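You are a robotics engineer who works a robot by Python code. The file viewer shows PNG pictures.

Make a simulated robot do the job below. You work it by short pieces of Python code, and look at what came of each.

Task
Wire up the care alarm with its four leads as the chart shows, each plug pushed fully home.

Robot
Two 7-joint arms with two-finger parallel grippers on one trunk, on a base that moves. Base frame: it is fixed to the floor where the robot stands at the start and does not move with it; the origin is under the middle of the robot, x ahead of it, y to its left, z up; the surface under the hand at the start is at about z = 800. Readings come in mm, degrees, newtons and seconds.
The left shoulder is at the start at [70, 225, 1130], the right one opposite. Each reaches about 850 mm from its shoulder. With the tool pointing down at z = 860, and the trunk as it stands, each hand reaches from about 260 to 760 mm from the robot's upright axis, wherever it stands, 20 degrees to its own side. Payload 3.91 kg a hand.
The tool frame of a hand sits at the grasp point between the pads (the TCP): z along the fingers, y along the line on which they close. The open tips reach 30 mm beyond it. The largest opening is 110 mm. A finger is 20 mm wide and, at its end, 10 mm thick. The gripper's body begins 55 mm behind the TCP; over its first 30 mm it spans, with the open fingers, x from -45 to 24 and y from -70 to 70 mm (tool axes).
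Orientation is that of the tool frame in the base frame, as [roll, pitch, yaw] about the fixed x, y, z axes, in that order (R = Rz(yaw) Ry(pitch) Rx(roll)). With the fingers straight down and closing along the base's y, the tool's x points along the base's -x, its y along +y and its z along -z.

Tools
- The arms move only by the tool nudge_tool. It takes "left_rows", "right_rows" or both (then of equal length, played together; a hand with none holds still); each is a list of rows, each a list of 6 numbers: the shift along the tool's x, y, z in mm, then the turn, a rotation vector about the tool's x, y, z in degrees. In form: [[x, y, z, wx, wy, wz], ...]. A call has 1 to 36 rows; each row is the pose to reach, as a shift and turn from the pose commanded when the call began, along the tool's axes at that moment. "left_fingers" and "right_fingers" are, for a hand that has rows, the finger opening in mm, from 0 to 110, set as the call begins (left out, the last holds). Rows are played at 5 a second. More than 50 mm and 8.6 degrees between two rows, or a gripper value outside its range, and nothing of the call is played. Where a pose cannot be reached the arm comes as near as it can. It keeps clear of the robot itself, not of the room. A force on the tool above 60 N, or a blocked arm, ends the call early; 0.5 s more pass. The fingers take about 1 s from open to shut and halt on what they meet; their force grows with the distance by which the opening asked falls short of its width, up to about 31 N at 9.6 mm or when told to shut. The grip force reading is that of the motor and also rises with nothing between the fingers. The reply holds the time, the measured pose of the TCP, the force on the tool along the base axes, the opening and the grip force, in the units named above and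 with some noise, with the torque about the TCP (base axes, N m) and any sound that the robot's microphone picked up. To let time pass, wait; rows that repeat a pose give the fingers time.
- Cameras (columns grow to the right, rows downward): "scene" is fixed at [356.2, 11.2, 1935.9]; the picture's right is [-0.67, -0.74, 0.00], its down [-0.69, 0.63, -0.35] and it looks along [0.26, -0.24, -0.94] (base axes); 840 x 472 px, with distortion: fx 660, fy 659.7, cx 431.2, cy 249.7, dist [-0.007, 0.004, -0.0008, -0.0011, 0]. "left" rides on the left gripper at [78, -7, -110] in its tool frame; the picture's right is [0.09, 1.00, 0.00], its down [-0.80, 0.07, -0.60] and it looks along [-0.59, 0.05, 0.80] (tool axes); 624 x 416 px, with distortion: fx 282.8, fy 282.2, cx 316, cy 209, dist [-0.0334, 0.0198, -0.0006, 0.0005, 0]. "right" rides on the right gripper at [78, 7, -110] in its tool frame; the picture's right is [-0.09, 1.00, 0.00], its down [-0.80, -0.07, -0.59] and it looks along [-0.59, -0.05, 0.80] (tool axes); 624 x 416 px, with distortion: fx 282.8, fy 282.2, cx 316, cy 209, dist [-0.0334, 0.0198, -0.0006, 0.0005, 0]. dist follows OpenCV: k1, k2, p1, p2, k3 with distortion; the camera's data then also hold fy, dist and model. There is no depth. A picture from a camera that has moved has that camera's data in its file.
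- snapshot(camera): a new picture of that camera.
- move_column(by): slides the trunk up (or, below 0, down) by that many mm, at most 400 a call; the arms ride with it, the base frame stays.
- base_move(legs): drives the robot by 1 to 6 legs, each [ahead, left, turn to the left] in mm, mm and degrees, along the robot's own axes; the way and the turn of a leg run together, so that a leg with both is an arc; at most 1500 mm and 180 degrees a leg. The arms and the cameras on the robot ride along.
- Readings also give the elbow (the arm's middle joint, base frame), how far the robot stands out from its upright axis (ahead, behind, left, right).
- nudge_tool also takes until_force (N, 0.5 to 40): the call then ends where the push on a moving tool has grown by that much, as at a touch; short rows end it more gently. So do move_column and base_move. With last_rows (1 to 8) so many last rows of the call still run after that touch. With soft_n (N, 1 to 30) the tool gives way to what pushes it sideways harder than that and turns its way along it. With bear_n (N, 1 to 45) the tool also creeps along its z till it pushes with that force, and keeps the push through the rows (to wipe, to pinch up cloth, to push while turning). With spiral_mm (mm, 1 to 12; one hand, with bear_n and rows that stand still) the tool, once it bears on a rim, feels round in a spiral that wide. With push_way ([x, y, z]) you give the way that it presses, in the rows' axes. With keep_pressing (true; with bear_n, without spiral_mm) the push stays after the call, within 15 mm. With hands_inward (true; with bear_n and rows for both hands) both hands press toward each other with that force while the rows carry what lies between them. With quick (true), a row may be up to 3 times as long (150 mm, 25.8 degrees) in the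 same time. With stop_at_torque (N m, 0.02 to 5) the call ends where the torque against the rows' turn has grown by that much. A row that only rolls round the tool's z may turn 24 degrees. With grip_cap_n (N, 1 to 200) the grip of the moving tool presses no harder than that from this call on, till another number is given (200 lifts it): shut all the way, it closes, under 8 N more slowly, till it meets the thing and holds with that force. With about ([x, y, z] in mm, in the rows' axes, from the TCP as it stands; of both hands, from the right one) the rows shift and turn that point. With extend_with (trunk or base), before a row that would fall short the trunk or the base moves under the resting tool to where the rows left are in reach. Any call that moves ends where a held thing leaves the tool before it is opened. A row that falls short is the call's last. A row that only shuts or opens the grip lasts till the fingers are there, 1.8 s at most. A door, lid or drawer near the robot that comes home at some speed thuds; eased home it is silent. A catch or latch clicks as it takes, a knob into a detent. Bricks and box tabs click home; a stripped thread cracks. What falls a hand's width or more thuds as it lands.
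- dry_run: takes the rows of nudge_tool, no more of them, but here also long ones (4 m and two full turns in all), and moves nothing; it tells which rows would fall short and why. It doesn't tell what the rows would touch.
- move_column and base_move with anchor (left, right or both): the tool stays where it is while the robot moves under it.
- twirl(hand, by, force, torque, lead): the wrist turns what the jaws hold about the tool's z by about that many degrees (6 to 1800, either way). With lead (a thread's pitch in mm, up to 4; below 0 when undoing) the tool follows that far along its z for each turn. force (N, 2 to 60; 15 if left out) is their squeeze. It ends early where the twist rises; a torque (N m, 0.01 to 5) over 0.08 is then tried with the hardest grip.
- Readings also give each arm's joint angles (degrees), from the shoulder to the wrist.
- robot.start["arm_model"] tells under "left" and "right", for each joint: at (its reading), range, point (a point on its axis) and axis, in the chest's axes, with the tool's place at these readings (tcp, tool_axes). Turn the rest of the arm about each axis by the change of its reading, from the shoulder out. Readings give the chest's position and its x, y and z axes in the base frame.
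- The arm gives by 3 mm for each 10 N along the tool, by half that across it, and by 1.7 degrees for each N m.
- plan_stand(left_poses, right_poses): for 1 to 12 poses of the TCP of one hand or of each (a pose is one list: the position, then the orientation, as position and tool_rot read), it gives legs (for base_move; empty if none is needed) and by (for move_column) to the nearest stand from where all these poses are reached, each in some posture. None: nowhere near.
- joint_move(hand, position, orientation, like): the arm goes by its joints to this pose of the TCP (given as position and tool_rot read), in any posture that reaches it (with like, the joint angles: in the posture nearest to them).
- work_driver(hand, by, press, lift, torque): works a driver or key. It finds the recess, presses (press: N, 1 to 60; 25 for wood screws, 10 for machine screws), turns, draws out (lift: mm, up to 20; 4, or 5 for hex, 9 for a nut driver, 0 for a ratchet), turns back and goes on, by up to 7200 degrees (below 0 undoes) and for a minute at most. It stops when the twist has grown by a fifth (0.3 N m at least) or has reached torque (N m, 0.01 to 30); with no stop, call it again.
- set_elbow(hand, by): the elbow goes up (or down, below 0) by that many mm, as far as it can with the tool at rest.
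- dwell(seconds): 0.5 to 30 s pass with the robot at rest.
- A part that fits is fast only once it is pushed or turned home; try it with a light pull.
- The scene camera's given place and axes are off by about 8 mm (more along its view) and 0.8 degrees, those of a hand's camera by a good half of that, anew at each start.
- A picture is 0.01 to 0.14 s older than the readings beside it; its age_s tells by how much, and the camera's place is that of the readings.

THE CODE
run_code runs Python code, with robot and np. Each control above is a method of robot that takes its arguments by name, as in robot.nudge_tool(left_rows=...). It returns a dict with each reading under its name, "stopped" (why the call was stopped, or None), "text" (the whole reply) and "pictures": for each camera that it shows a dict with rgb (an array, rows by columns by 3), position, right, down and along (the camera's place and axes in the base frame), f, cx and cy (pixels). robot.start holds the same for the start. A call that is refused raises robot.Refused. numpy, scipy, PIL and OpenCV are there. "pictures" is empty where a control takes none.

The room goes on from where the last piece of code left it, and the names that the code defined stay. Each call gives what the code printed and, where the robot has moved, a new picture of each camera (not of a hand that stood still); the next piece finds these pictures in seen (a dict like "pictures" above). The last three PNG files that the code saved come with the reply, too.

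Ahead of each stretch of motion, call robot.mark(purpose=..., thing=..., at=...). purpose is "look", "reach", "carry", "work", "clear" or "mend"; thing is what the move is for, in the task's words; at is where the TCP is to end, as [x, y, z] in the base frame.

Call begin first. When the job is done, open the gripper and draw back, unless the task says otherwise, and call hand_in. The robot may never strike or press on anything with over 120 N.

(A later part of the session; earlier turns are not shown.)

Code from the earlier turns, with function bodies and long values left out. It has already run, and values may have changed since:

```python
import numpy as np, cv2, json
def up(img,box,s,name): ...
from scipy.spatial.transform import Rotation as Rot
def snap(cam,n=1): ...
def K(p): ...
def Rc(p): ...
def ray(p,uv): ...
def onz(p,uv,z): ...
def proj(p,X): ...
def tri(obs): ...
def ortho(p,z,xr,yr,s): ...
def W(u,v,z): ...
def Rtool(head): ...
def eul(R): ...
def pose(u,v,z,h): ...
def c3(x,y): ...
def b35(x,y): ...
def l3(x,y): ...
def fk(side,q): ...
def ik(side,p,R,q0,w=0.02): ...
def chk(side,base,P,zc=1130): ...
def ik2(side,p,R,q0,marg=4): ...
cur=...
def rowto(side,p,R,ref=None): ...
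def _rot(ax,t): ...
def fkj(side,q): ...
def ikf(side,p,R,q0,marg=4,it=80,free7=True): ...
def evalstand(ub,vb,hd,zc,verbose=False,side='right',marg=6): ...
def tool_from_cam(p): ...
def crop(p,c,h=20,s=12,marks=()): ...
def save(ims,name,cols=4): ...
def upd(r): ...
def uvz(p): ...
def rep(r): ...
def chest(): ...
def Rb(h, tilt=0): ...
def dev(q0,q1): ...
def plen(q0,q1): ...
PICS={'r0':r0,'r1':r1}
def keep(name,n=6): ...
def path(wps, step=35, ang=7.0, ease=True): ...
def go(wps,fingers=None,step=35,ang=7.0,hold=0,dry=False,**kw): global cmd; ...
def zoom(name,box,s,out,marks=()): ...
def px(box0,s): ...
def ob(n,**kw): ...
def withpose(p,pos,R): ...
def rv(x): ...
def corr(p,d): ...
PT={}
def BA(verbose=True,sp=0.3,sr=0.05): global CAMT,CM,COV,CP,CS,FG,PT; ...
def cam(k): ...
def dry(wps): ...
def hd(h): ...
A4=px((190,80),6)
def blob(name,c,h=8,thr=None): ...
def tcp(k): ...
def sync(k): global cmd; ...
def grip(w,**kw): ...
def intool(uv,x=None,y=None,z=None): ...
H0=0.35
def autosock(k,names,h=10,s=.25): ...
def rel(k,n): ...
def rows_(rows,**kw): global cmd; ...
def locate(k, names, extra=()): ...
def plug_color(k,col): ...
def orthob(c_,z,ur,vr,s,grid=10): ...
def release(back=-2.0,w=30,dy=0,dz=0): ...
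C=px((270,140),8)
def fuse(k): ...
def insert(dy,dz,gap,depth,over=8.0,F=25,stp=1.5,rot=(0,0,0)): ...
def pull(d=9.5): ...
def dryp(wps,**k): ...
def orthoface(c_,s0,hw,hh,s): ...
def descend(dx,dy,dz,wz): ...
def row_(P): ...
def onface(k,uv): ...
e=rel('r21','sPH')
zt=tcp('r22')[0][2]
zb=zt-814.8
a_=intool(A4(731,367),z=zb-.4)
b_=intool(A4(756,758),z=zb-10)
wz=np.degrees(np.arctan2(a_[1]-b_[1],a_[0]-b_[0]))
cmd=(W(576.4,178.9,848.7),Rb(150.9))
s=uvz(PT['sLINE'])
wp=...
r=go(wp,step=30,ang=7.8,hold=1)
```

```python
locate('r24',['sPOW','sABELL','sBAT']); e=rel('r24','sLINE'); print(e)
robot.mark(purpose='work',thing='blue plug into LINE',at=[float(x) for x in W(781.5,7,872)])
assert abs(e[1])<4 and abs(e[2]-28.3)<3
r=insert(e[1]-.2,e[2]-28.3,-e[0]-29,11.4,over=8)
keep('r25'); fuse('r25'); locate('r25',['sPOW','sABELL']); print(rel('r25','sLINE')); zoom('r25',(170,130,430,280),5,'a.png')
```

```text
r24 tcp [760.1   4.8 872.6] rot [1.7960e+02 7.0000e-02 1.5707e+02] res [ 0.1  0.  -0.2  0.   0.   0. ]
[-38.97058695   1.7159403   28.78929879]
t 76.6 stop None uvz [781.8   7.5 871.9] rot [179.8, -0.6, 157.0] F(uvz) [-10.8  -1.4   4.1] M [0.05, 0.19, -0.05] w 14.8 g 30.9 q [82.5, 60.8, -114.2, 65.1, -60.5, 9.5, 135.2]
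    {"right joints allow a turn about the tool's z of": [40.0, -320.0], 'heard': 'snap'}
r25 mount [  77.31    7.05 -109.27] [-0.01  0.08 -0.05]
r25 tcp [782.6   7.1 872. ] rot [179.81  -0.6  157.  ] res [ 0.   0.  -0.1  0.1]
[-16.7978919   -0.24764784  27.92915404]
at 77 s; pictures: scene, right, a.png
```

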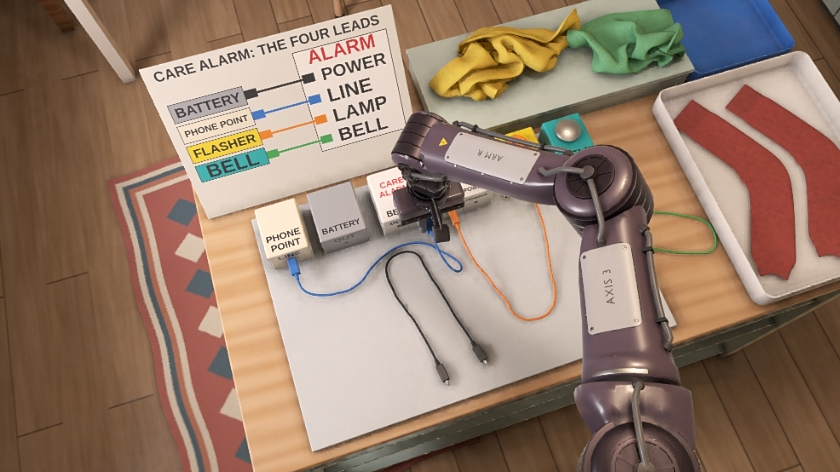

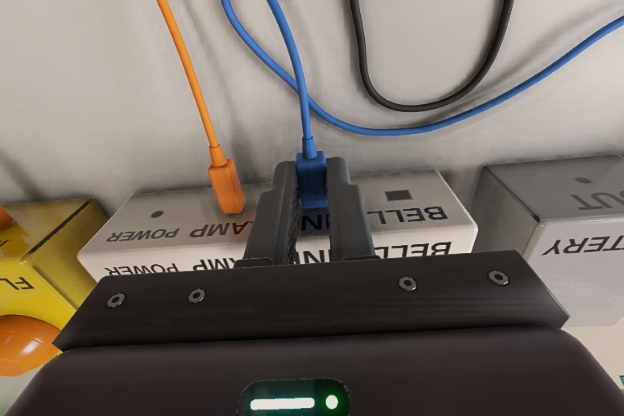

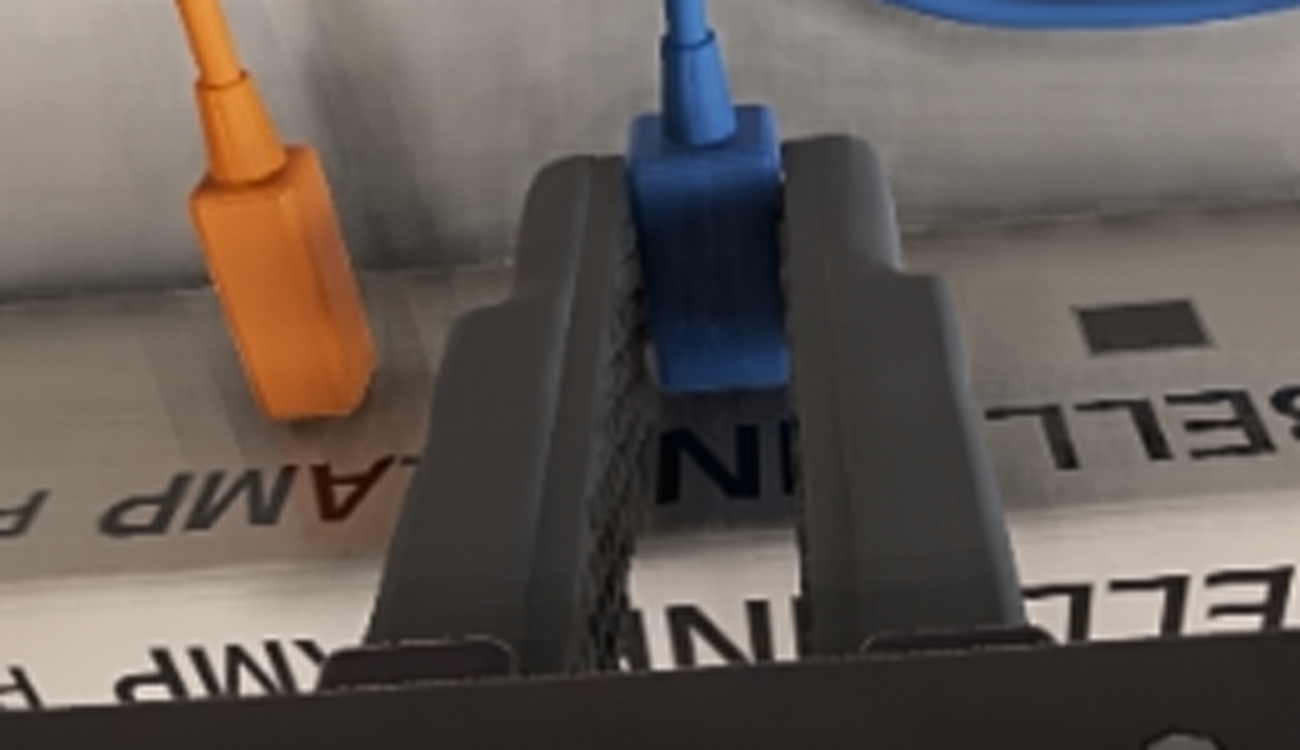

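```python
d=9.5
r=rows_([[d*.4,0,-.4,0,0,0],[d*.8,0,-.6,0,0,0],[d,0,-.6,0,0,0],[d,0,-.6,0,0,0]])
keep('r26'); fuse('r26'); locate('r26',['sPOW','sABELL']); e=rel('r26','sLINE'); print(e)
PICS['sc4']=snap('scene',6)
save([orthob(cam('sc4'),826,(490,590),(-40,120),8,grid=10),orthob(cam('r23'),826,(490,590),(-40,120),8,grid=10)],'b.png',cols=1)
```

```text
t 77.5 stop None uvz [781.3   7.4 871.5] rot [179.8, 0.4, 156.9] F(uvz) [ 3.8 -0.9  0.7] M [-0.09, -0.03, -0.04] w 14.8 g 30.5 q [84.9, 62.3, -117.0, 68.7, -58.8, 8.4, 137.3]
    {"right joints allow a turn about the tool's z of": [40.0, -320.0]}
r26 mount [  76.34    6.31 -110.21] [-0.04  0.05 -0.01]
r26 tcp [782.1   7.1 871.5] rot [179.76   0.39 156.88] res [ 0.  -0.  -0.   0.1]
[-16.80790822  -0.28745935  27.76331527]
at 78 s; pictures: scene, b.png
```

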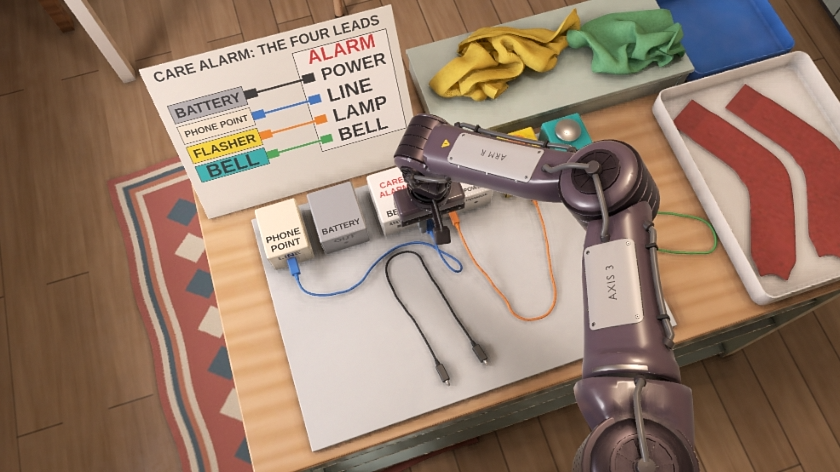

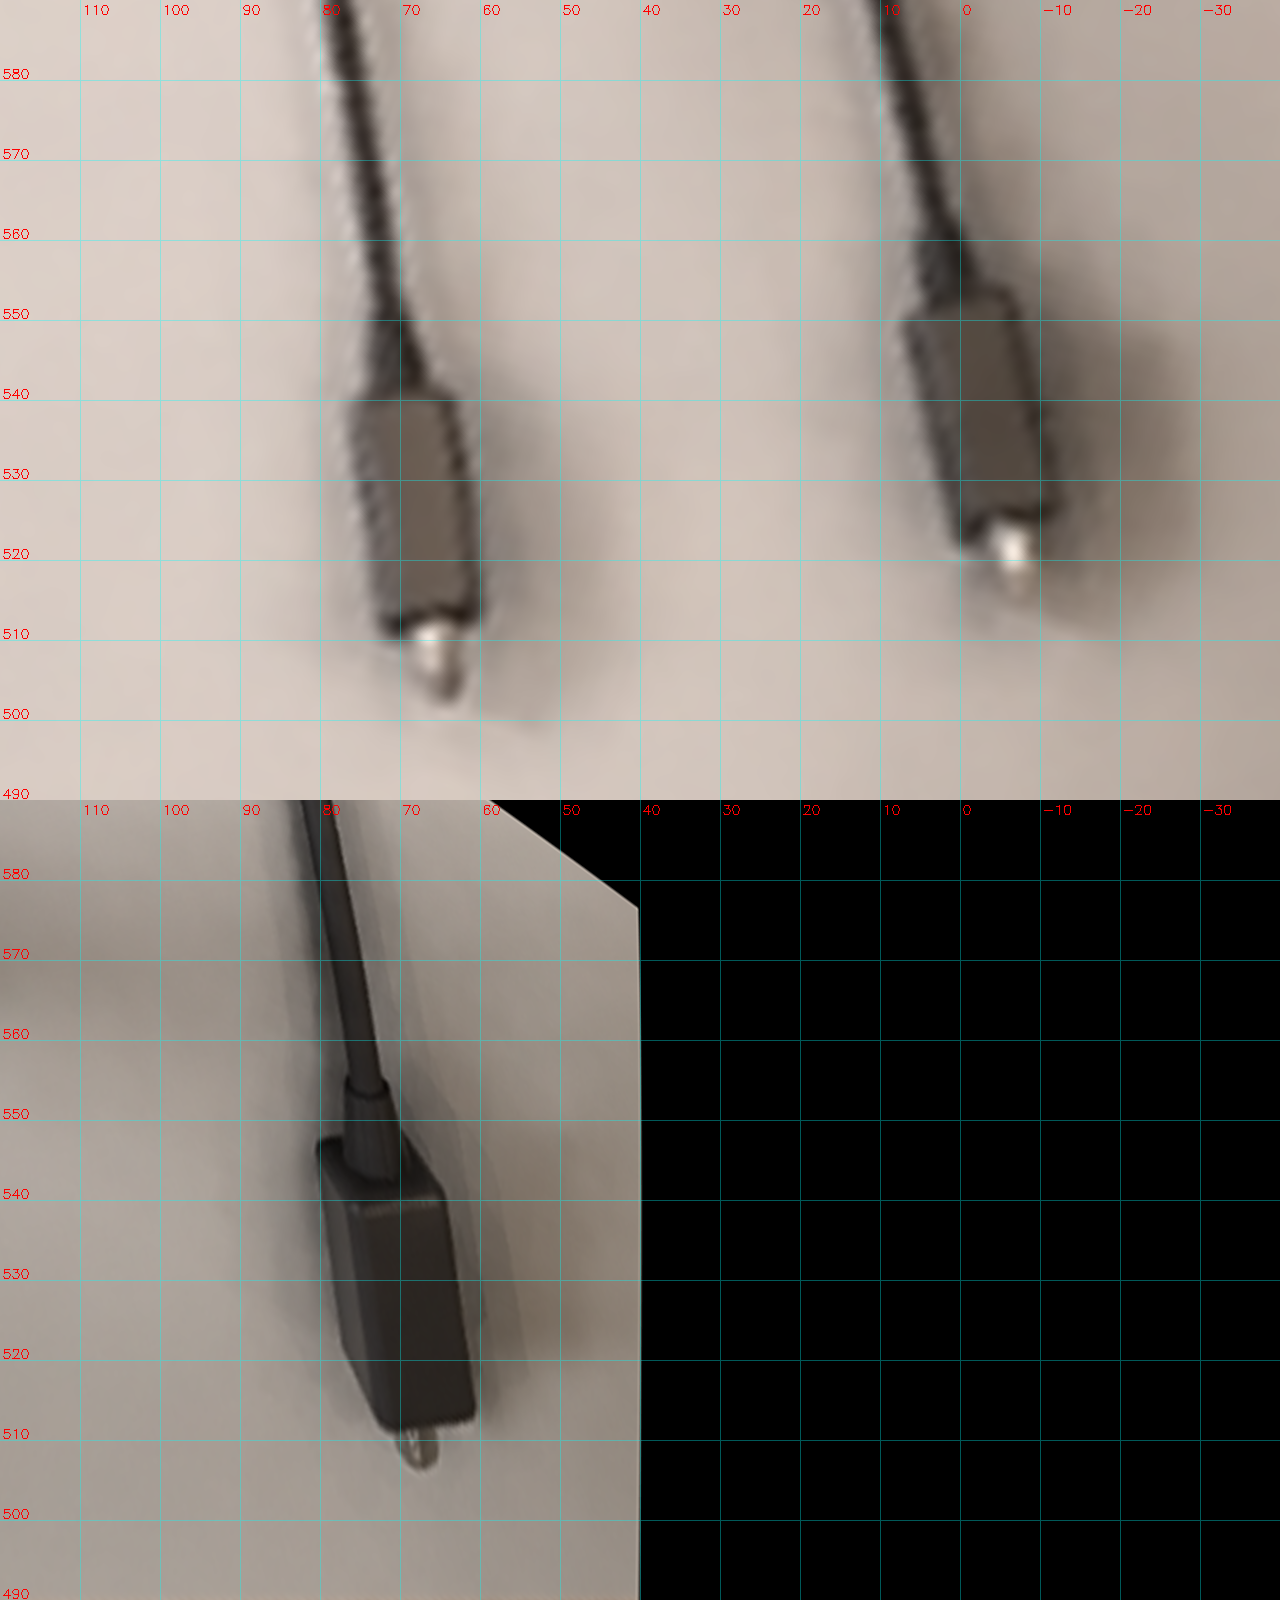

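```python
def unwrap(rows):
    prev=np.zeros(3)
    for a in rows:
        w=np.array(a[3:]); n_=np.linalg.norm(w)
        if n_>1e-6:
            alt=w*(1-360/n_)
            if np.linalg.norm(alt-prev)<np.linalg.norm(w-prev): w=alt
        a[3:]=[float(x) for x in w]; prev=w
    return rows
def go(wps,fingers=None,step=35,ang=7.0,hold=0,dry=False,**kw):
    global cmd
    out=path(wps,step,ang); out+= [out[-1]]*hold
    rows=unwrap([rowto('right',p,R,cmd) for p,R in out])
    assert len(rows)<=36,len(rows)
    t=robot.dry_run(right_rows=rows)['text']
    if dry or 'every row' not in t:
        print(len(rows),'rows; DRY:',t); return None
    if fingers is not None: kw['right_fingers']=fingers
    r=upd(robot.nudge_tool(right_rows=rows,**kw)); rep(r)
    cmd=out[-1] if not r['stopped'] else cur['right']
    print('   meas-cmd',uvz(cur['right'][0]-out[-1][0]).round(1),np.degrees(Rot.from_matrix(out[-1][1].T@cur['right'][1]).as_rotvec()).round(2))
    return r
r=release(back=-1.5,w=29)
cmd=((cur['right'][0]+tcp('r26')[0])/2,Rb(H0))
g=np.array([526.5,68,0])-2.5*hd(187.5)
robot.mark(purpose='reach',thing='black lead, plug for the battery',at=[float(x) for x in W(g[0],g[1],847)])
r=go([(W(776,8,903),Rb(2)),(W(680,35,920),Rb(75)),(W(560,62,905),Rb(165)),(W(g[0],g[1],882),Rb(187.5)),(W(g[0],g[1],865),Rb(187.5))],step=30,ang=8)
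if r: keep('r27'); fuse('r27'); zoom('r27',(190,80,450,270),6,'a.png')
```

```text
t 78.5 stop None uvz [778.9   8.4 872.1] rot [179.7, 0.0, 156.8] F(uvz) [-0.5 -0.6 -0.1] M [0.03, -0.01, -0.01] w 29.0 g 0.1 q [84.7, 62.1, -117.0, 68.2, -59.0, 9.2, 137.0]
    {"right joints allow a turn about the tool's z of": [40.0, -320.0]}
t 83.9 stop None uvz [529.9  66.5 865. ] rot [179.9, -0.1, -15.5] F(uvz) [-0.9 -0.   0.5] M [0.01, 0.02, -0.02] w 29.0 g 0.0 q [83.6, 70.4, -121.8, 119.6, -56.9, -19.8, -15.6]
    {"right joints allow a turn about the tool's z of": [190.0, -160.0]}
   meas-cmd [ 0.9 -1.8  0. ] [-0.1  0.1 -0.3]
r27 mount [  78.82    7.55 -109.25] [-0.09  0.23  0.14]
at 84 s; pictures: scene, right, a.png
```

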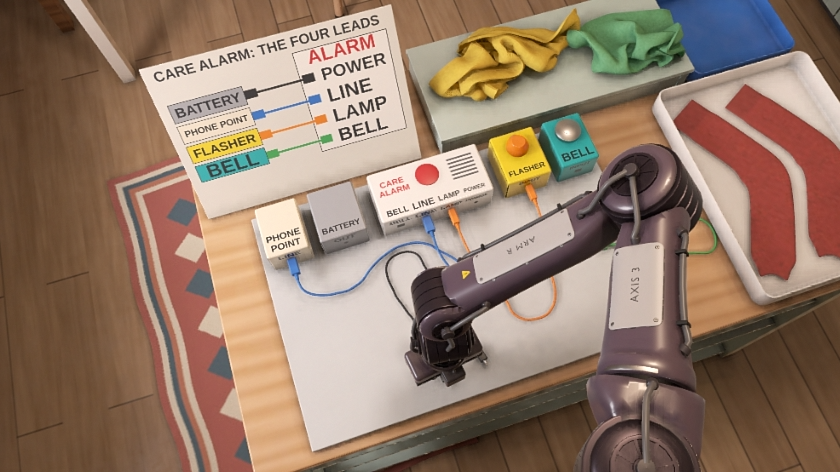

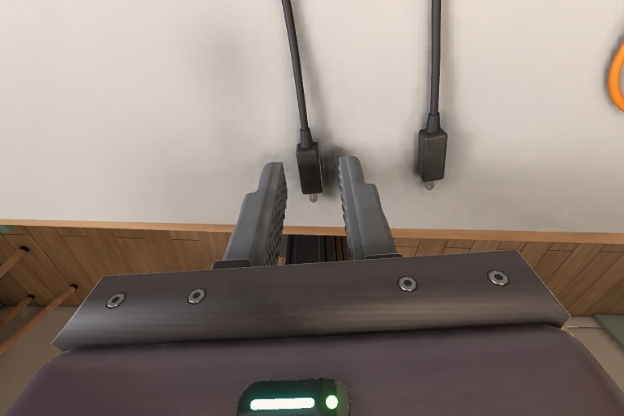

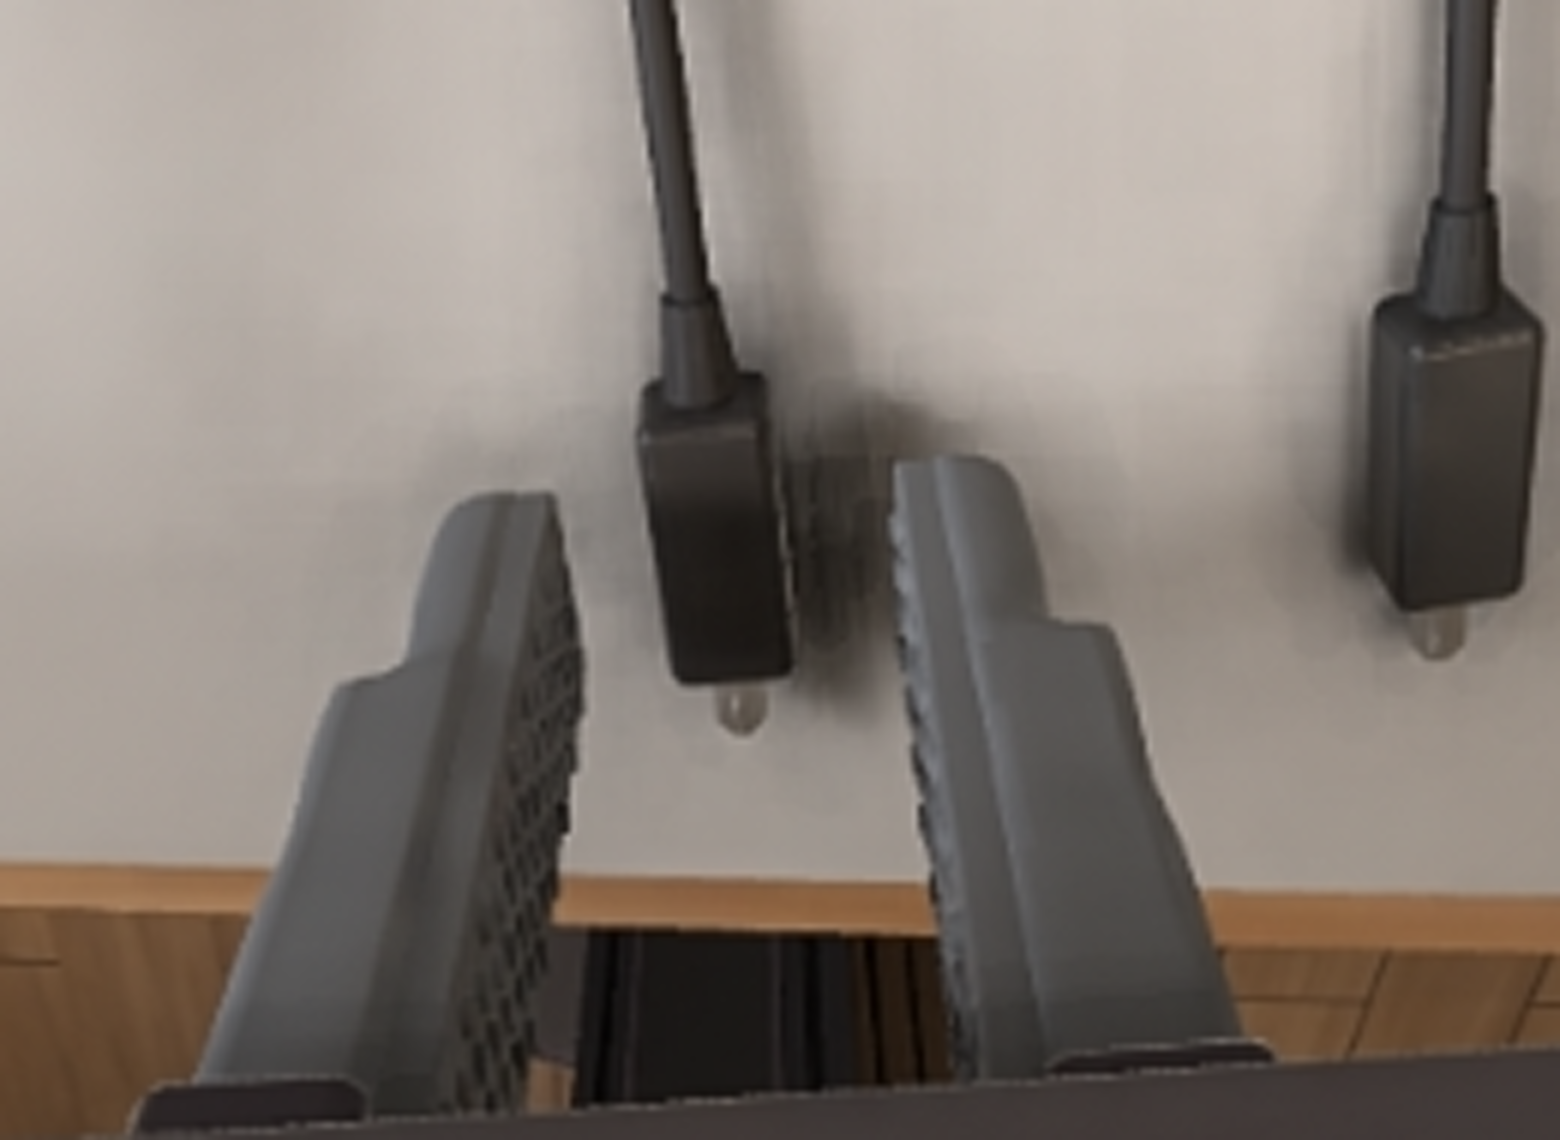

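```python
zt=tcp('r27')[0][2]; zb=zt-815; print(zt)
a_=intool(A4(703,377),z=zb-.4); b_=intool(A4(742,738),z=zb-6); print(a_,b_,intool(A4(733,684),z=zb-11.6))
wz=np.degrees(np.arctan2(a_[1]-b_[1],a_[0]-b_[0])); print(wz)
r=descend(a_[0]-11.5,(a_[1]*.75+b_[1]*.25),zt-846.8,wz)
if abs(r['right_contact_force'][2])<3:
    r=grip(0); keep('r28'); fuse('r28'); print(uvz(tcp('r28')[0]),eul(tcp('r28')[1])); zoom('r28',(270,140,360,260),8,'a.png')
```

```text
864.4659277873964
[10.8132267  -2.10889207 49.06592779] [-28.74620055  -2.11546179  43.46592779] [-17.86234665  -1.95157151  37.86592779]
0.009515231598010725
t 84.9 stop None uvz [527.2  69.6 847.3] rot [179.9, -0.1, -15.6] F(uvz) [-0.3 -0.3 -1. ] M [-0.02, -0.01, -0.03] w 29.0 g 0.1 q [80.9, 68.1, -122.3, 117.1, -53.8, -20.7, -16.3]
    {"right joints allow a turn about the tool's z of": [190.0, -160.0]}
t 86.4 stop None uvz [526.8  69.6 847.7] rot [179.9, 0.0, -15.6] F(uvz) [-1.5  1.   1.8] M [0.04, 0.04, 0.0] w 11.9 g 30.6 q [81.0, 68.2, -122.3, 117.2, -53.9, -20.6, -16.3]
    {'left_mean force': [0.08, 0.06, 0.02], 'right_mean force': [-0.23, 0.15, 0.23], "right joints allow a turn about the tool's z of": [190.0, -160.0]}
r28 mount [  79.68    8.16 -109.49] [-0.02  0.08  0.08]
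[528.07813307  69.18612918 847.39173311] [ 1.79892036e+02 -3.79415396e-02 -1.56393010e+01]
at 86 s; pictures: scene, right, a.png
```

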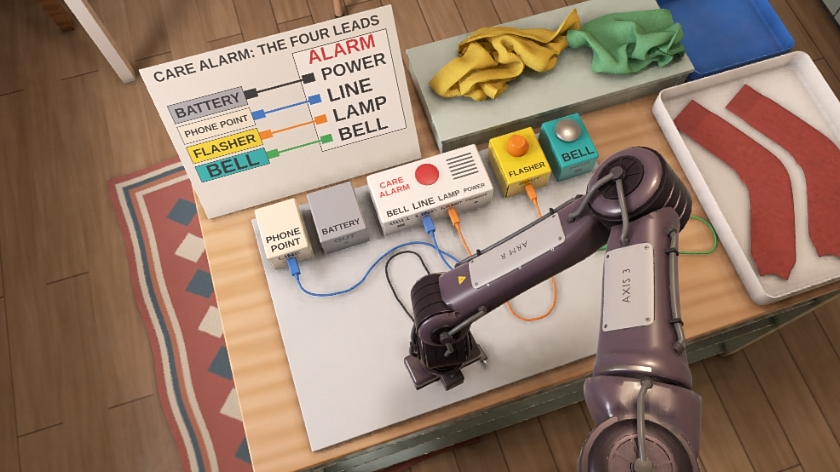

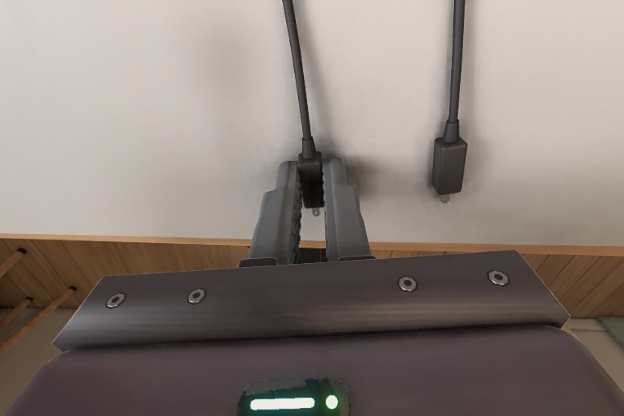

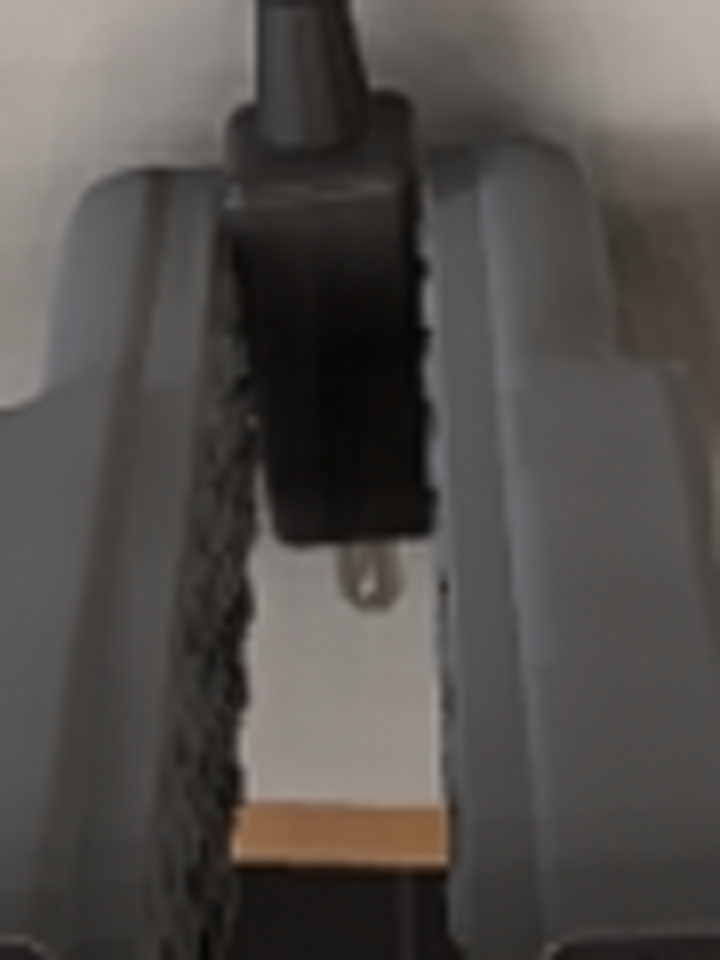

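```python
print(intool(C(372,614),z=26.4),intool(C(357,542),z=20.8))
cmd=(W(527.4,69.4,847.4),Rb(187.7))
s=uvz(PT['sBAT'])
robot.mark(purpose='carry',thing='black lead, plug to the battery',at=[float(x) for x in W(s[0]-38,s[1],870.5)])
wp=[(W(530,74,888),Rb(178)),(W(575,130,935),Rb(118)),(W(670,165,925),Rb(45)),(W(738,s[1],882),Rb(6)),(W(s[0]-38,s[1],870.5),Rb(H0))]
r=go(wp,step=28,ang=8,hold=1)
if r:
    keep('r29'); fuse('r29'); zoom('r29',(170,130,430,280),6,'a.png')
```

```text
[-26.76874954  -0.14897956  26.4       ] [-15.78701713  -0.21693045  20.8       ]
t 91.7 stop None uvz [761.7 159.7 869.9] rot [-179.9, 0.4, 157.1] F(uvz) [0.1 0.  0.4] M [0.01, 0.02, 0.03] w 11.9 g 31.2 q [76.4, 43.7, -100.4, 59.6, -67.6, 0.9, 144.7]
    {"right joints allow a turn about the tool's z of": [30.0, -340.0]}
   meas-cmd [ 1.7  1.  -0.6] [ 0.1  -0.4  -0.05]
r29 mount [  77.19    5.74 -110.15] [-0.06  0.09 -0.01]
at 92 s; pictures: scene, right, a.png
```

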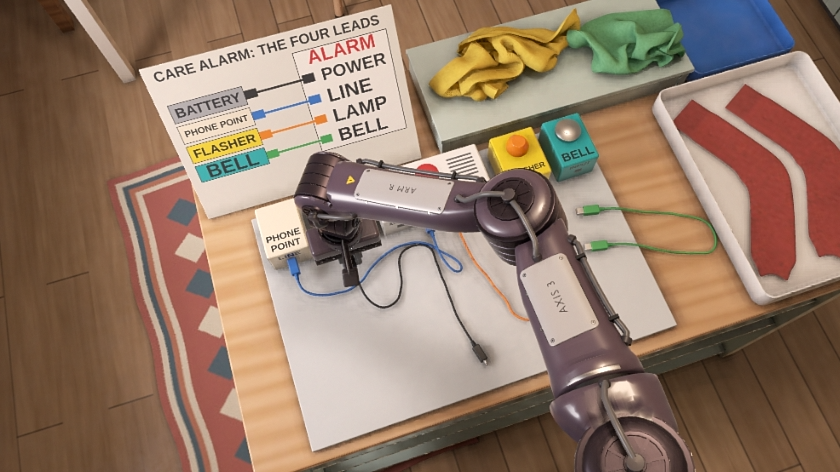

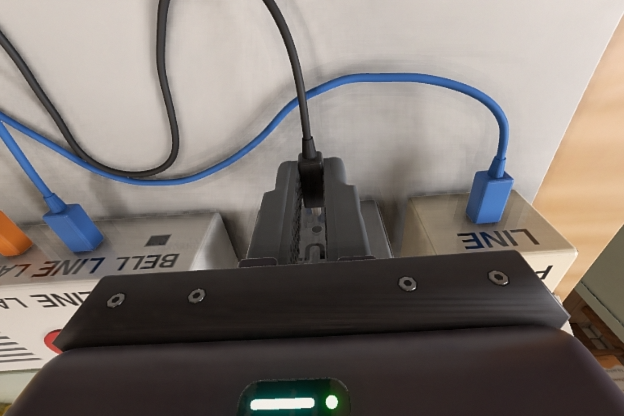

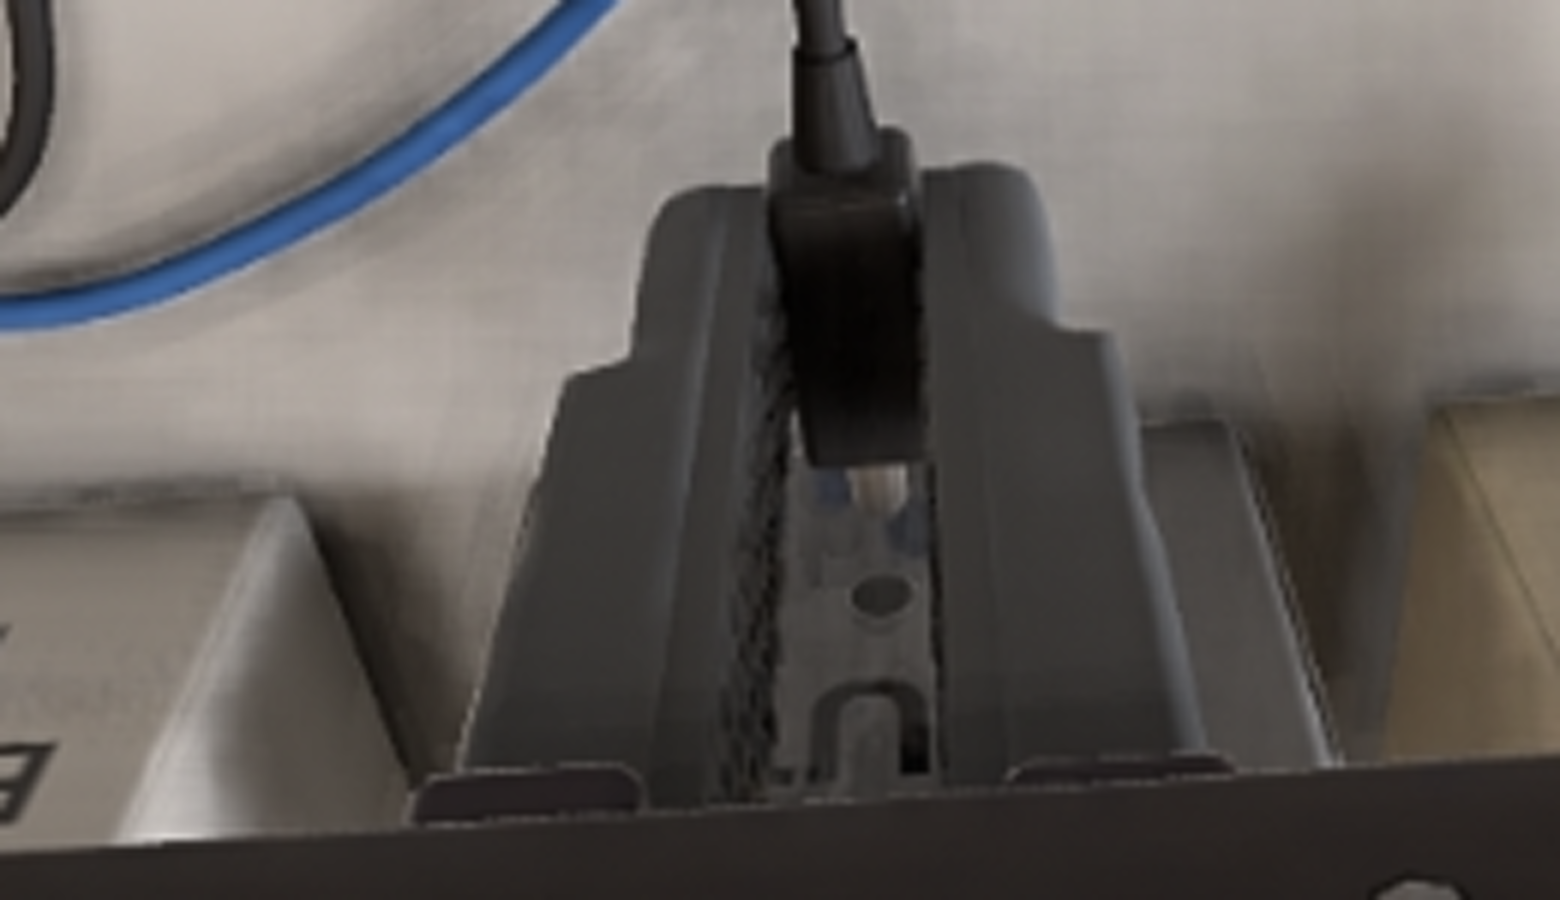

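```python
A=px((170,130),6)
locate('r29',['sABELL'],extra=[(PT['sBAT'],np.array(A(881,595)))]); e=rel('r29','sBAT'); print(e)
robot.mark(purpose='work',thing='black plug into the battery',at=[float(x) for x in W(781.5,158.7,870.5)])
assert abs(e[1])<4 and abs(e[2]-26.8)<3
r=insert(e[1]+.1,e[2]-26.8,-e[0]-27,10.5,over=9)
keep('r30'); fuse('r30'); locate('r30',['sABELL']); print(rel('r30','sBAT')); zoom('r30',(170,130,430,280),5,'a.png')
```

```text
r29 tcp [761.2 159.2 870.1] rot [-179.93    0.34  157.06] res [-0.1 -0.1  0.1  0. ]
[-36.6590797   -0.77980799  26.38462367]
t 95.7 stop None uvz [781.3 158.7 872.4] rot [-179.8, -1.0, 157.1] F(uvz) [-18.3  -1.    3.2] M [0.09, 0.27, -0.03] w 11.9 g 31.0 q [76.5, 38.0, -101.6, 46.7, -68.9, 6.3, 138.5]
    {"right joints allow a turn about the tool's z of": [40.0, -330.0], 'heard': 'snap'}
r30 mount [  77.5     6.66 -108.49] [-0.05  0.09  0.03]
r30 tcp [781.4 158.9 871.9] rot [-179.84   -1.03  157.1 ] res [0. 0.]
[-17.04371002  -0.27541737  27.6515949 ]
at 96 s; pictures: scene, right, a.png
```

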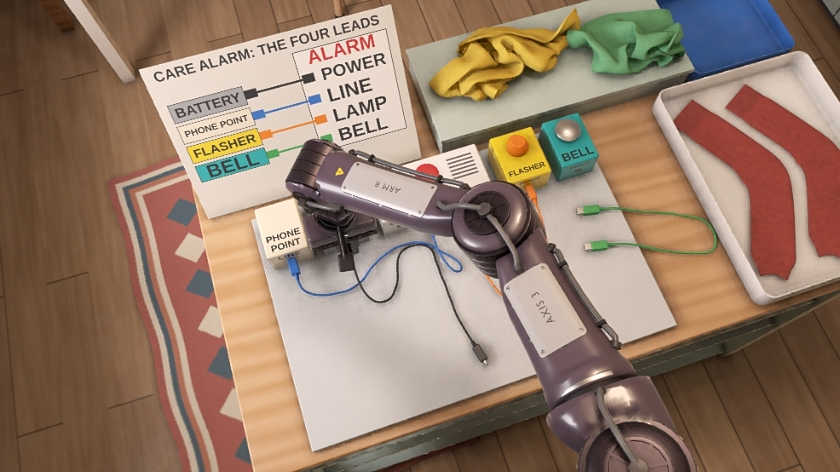

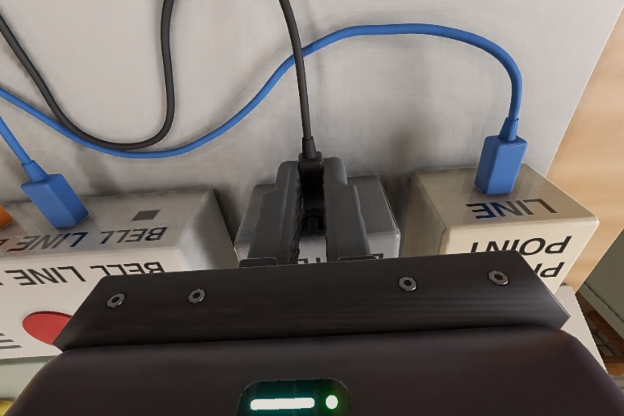

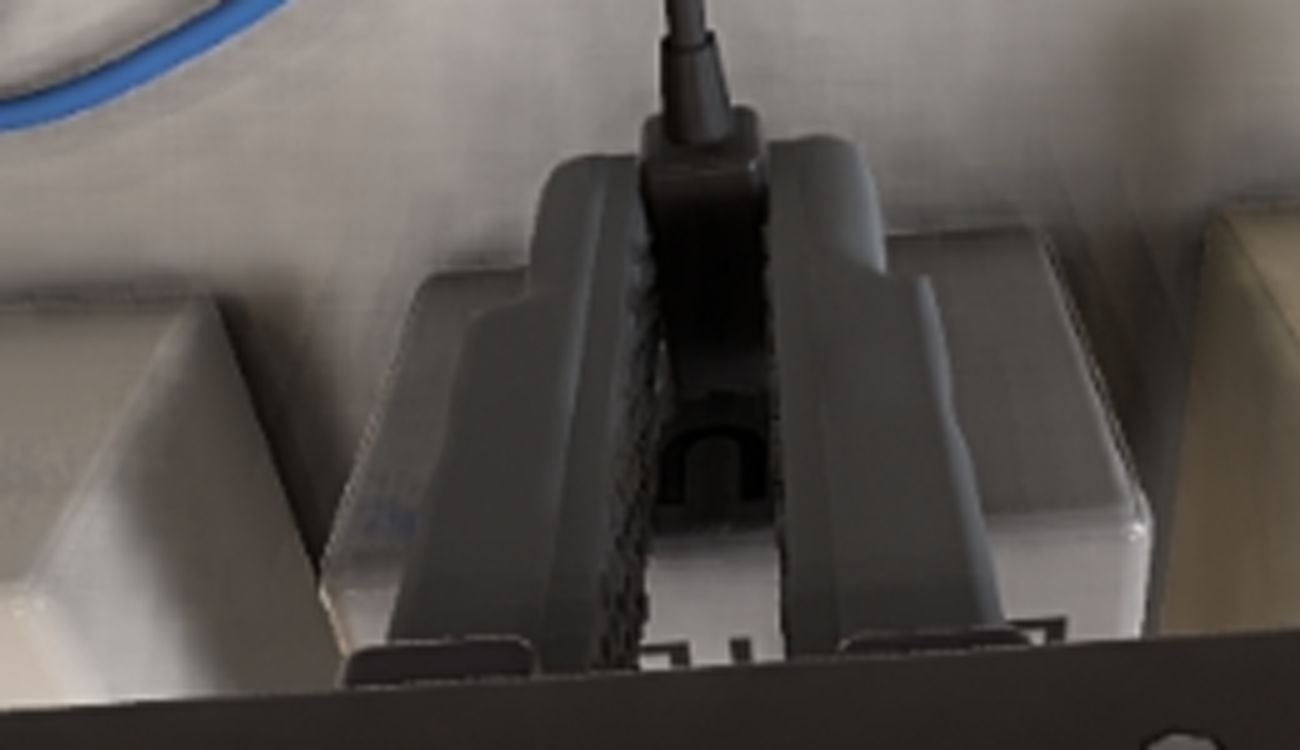

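```python
def pullcheck(k,refs,sock,d,dz=-.5):
    r=rows_([[d*.4,0,dz*.6,0,0,0],[d*.8,0,dz,0,0,0],[d,0,dz,0,0,0],[d,0,dz,0,0,0]])
    keep(k); fuse(k); locate(k,refs); e=rel(k,sock); print(e); return r,e
r,e=pullcheck('r31',['sABELL'],'sBAT',12.5)
PICS['sc5']=snap('scene',6)
save([orthob(cam('sc5'),826,(500,580),(-40,40),8,grid=10),orthob(cam('r28'),826,(500,580),(-40,40),8,grid=10)],'b.png')
```

```text
t 96.7 stop None uvz [780.2 158.6 871.1] rot [179.8, 0.5, 157.0] F(uvz) [5.7 1.5 1.6] M [-0.08, -0.18, -0.01] w 11.9 g 31.2 q [76.4, 41.5, -100.3, 53.3, -67.7, 2.7, 141.3]
    {"right joints allow a turn about the tool's z of": [40.0, -330.0]}
r31 mount [  76.35    6.13 -108.25] [-0.19  0.12  0.02]
r31 tcp [780.8 158.4 871. ] rot [179.73   0.47 157.01] res [-0.   0.1]
[-1.69325572e+01 -3.54384834e-03  2.71797696e+01]
at 97 s; pictures: scene, left, b.png
```

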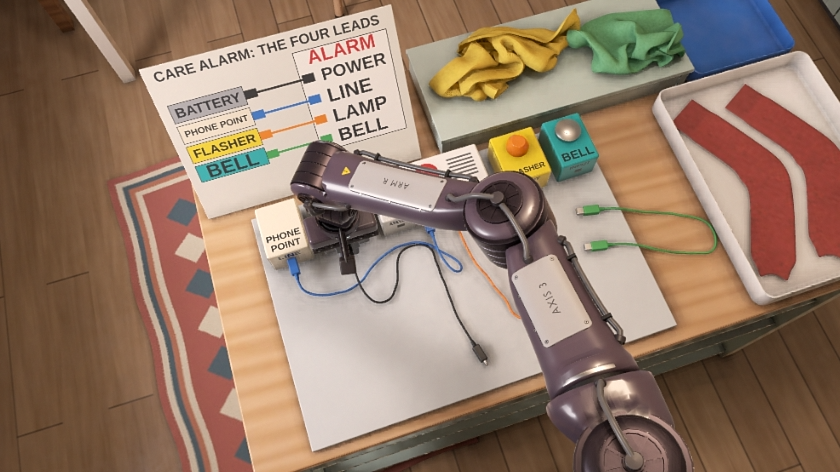

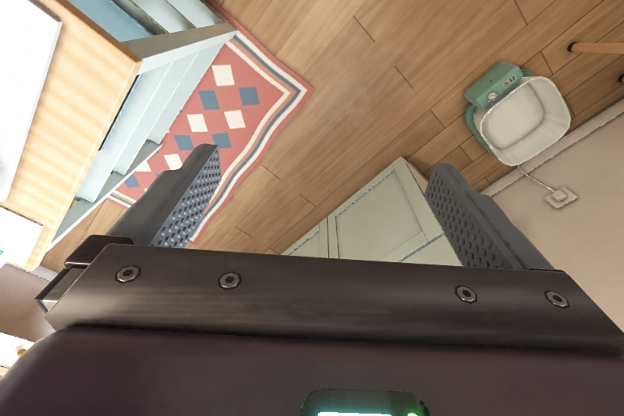

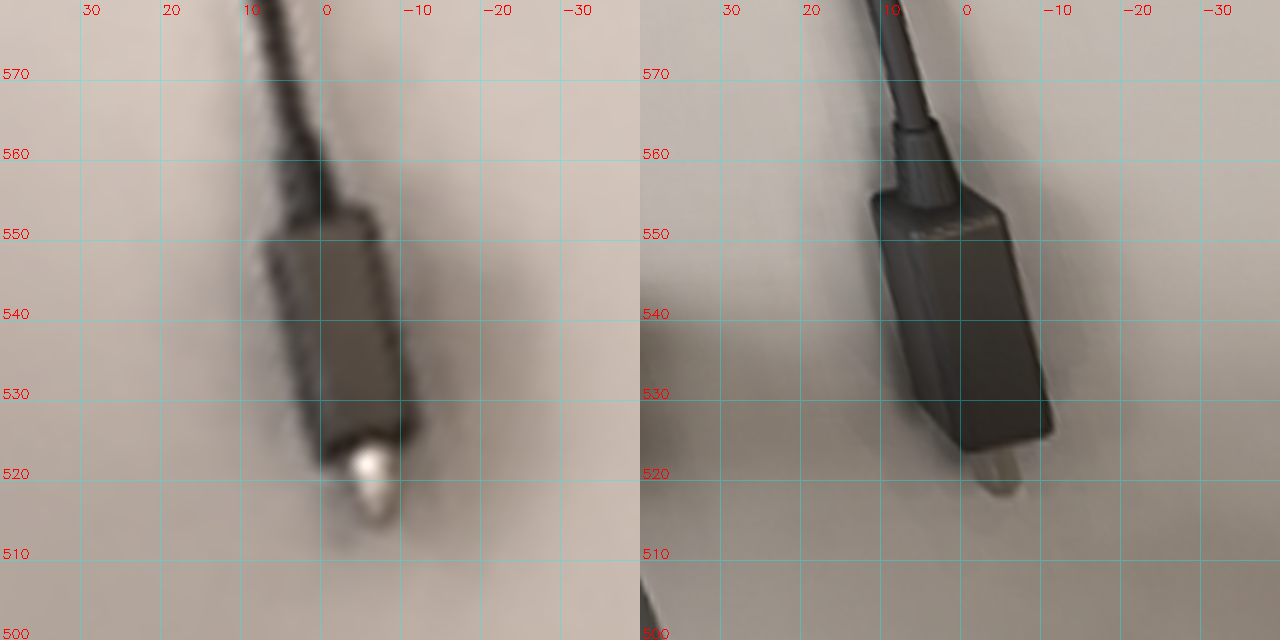

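```python
r=release(back=-2,w=29)
cmd=((cur['right'][0]+tcp('r31')[0])/2,Rb(H0))
g=np.array([538.5,-2.3,0])-2.5*hd(193.5)
robot.mark(purpose='reach',thing='black lead, plug for POWER',at=[float(x) for x in W(g[0],g[1],847)])
r=go([(W(774,157,903),Rb(2)),(W(685,92,920),Rb(75)),(W(572,14,905),Rb(170)),(W(g[0],g[1],882),Rb(193.5)),(W(g[0],g[1],865),Rb(193.5))],step=30,ang=8)
if r: keep('r32'); fuse('r32'); zoom('r32',(190,80,450,270),6,'a.png')
```

```text
t 97.6 stop None uvz [779.7 157.7 870.6] rot [-180.0, 0.2, 156.9] F(uvz) [-0.  -0.4  0.3] M [0.0, -0.02, 0.01] w 29.0 g 0.0 q [76.4, 40.8, -100.4, 52.2, -68.1, 3.3, 140.8]
    {"right joints allow a turn about the tool's z of": [40.0, -330.0]}
t 103.4 stop None uvz [540.6  -3.1 863.4] rot [-179.9, 0.0, -9.8] F(uvz) [-0.1 -0.1  0.4] M [0.01, 0.02, 0.01] w 29.0 g 0.0 q [77.1, 85.8, -116.5, 120.7, -55.0, -19.7, -36.5]
    {"right joints allow a turn about the tool's z of": [200.0, -130.0]}
   meas-cmd [-0.3 -1.4 -1.6] [ 0.1 -0.  -0. ]
r32 mount [  77.54    6.3  -110.71] [-0.06  0.06  0.04]
at 103 s; pictures: scene, right, a.png
```

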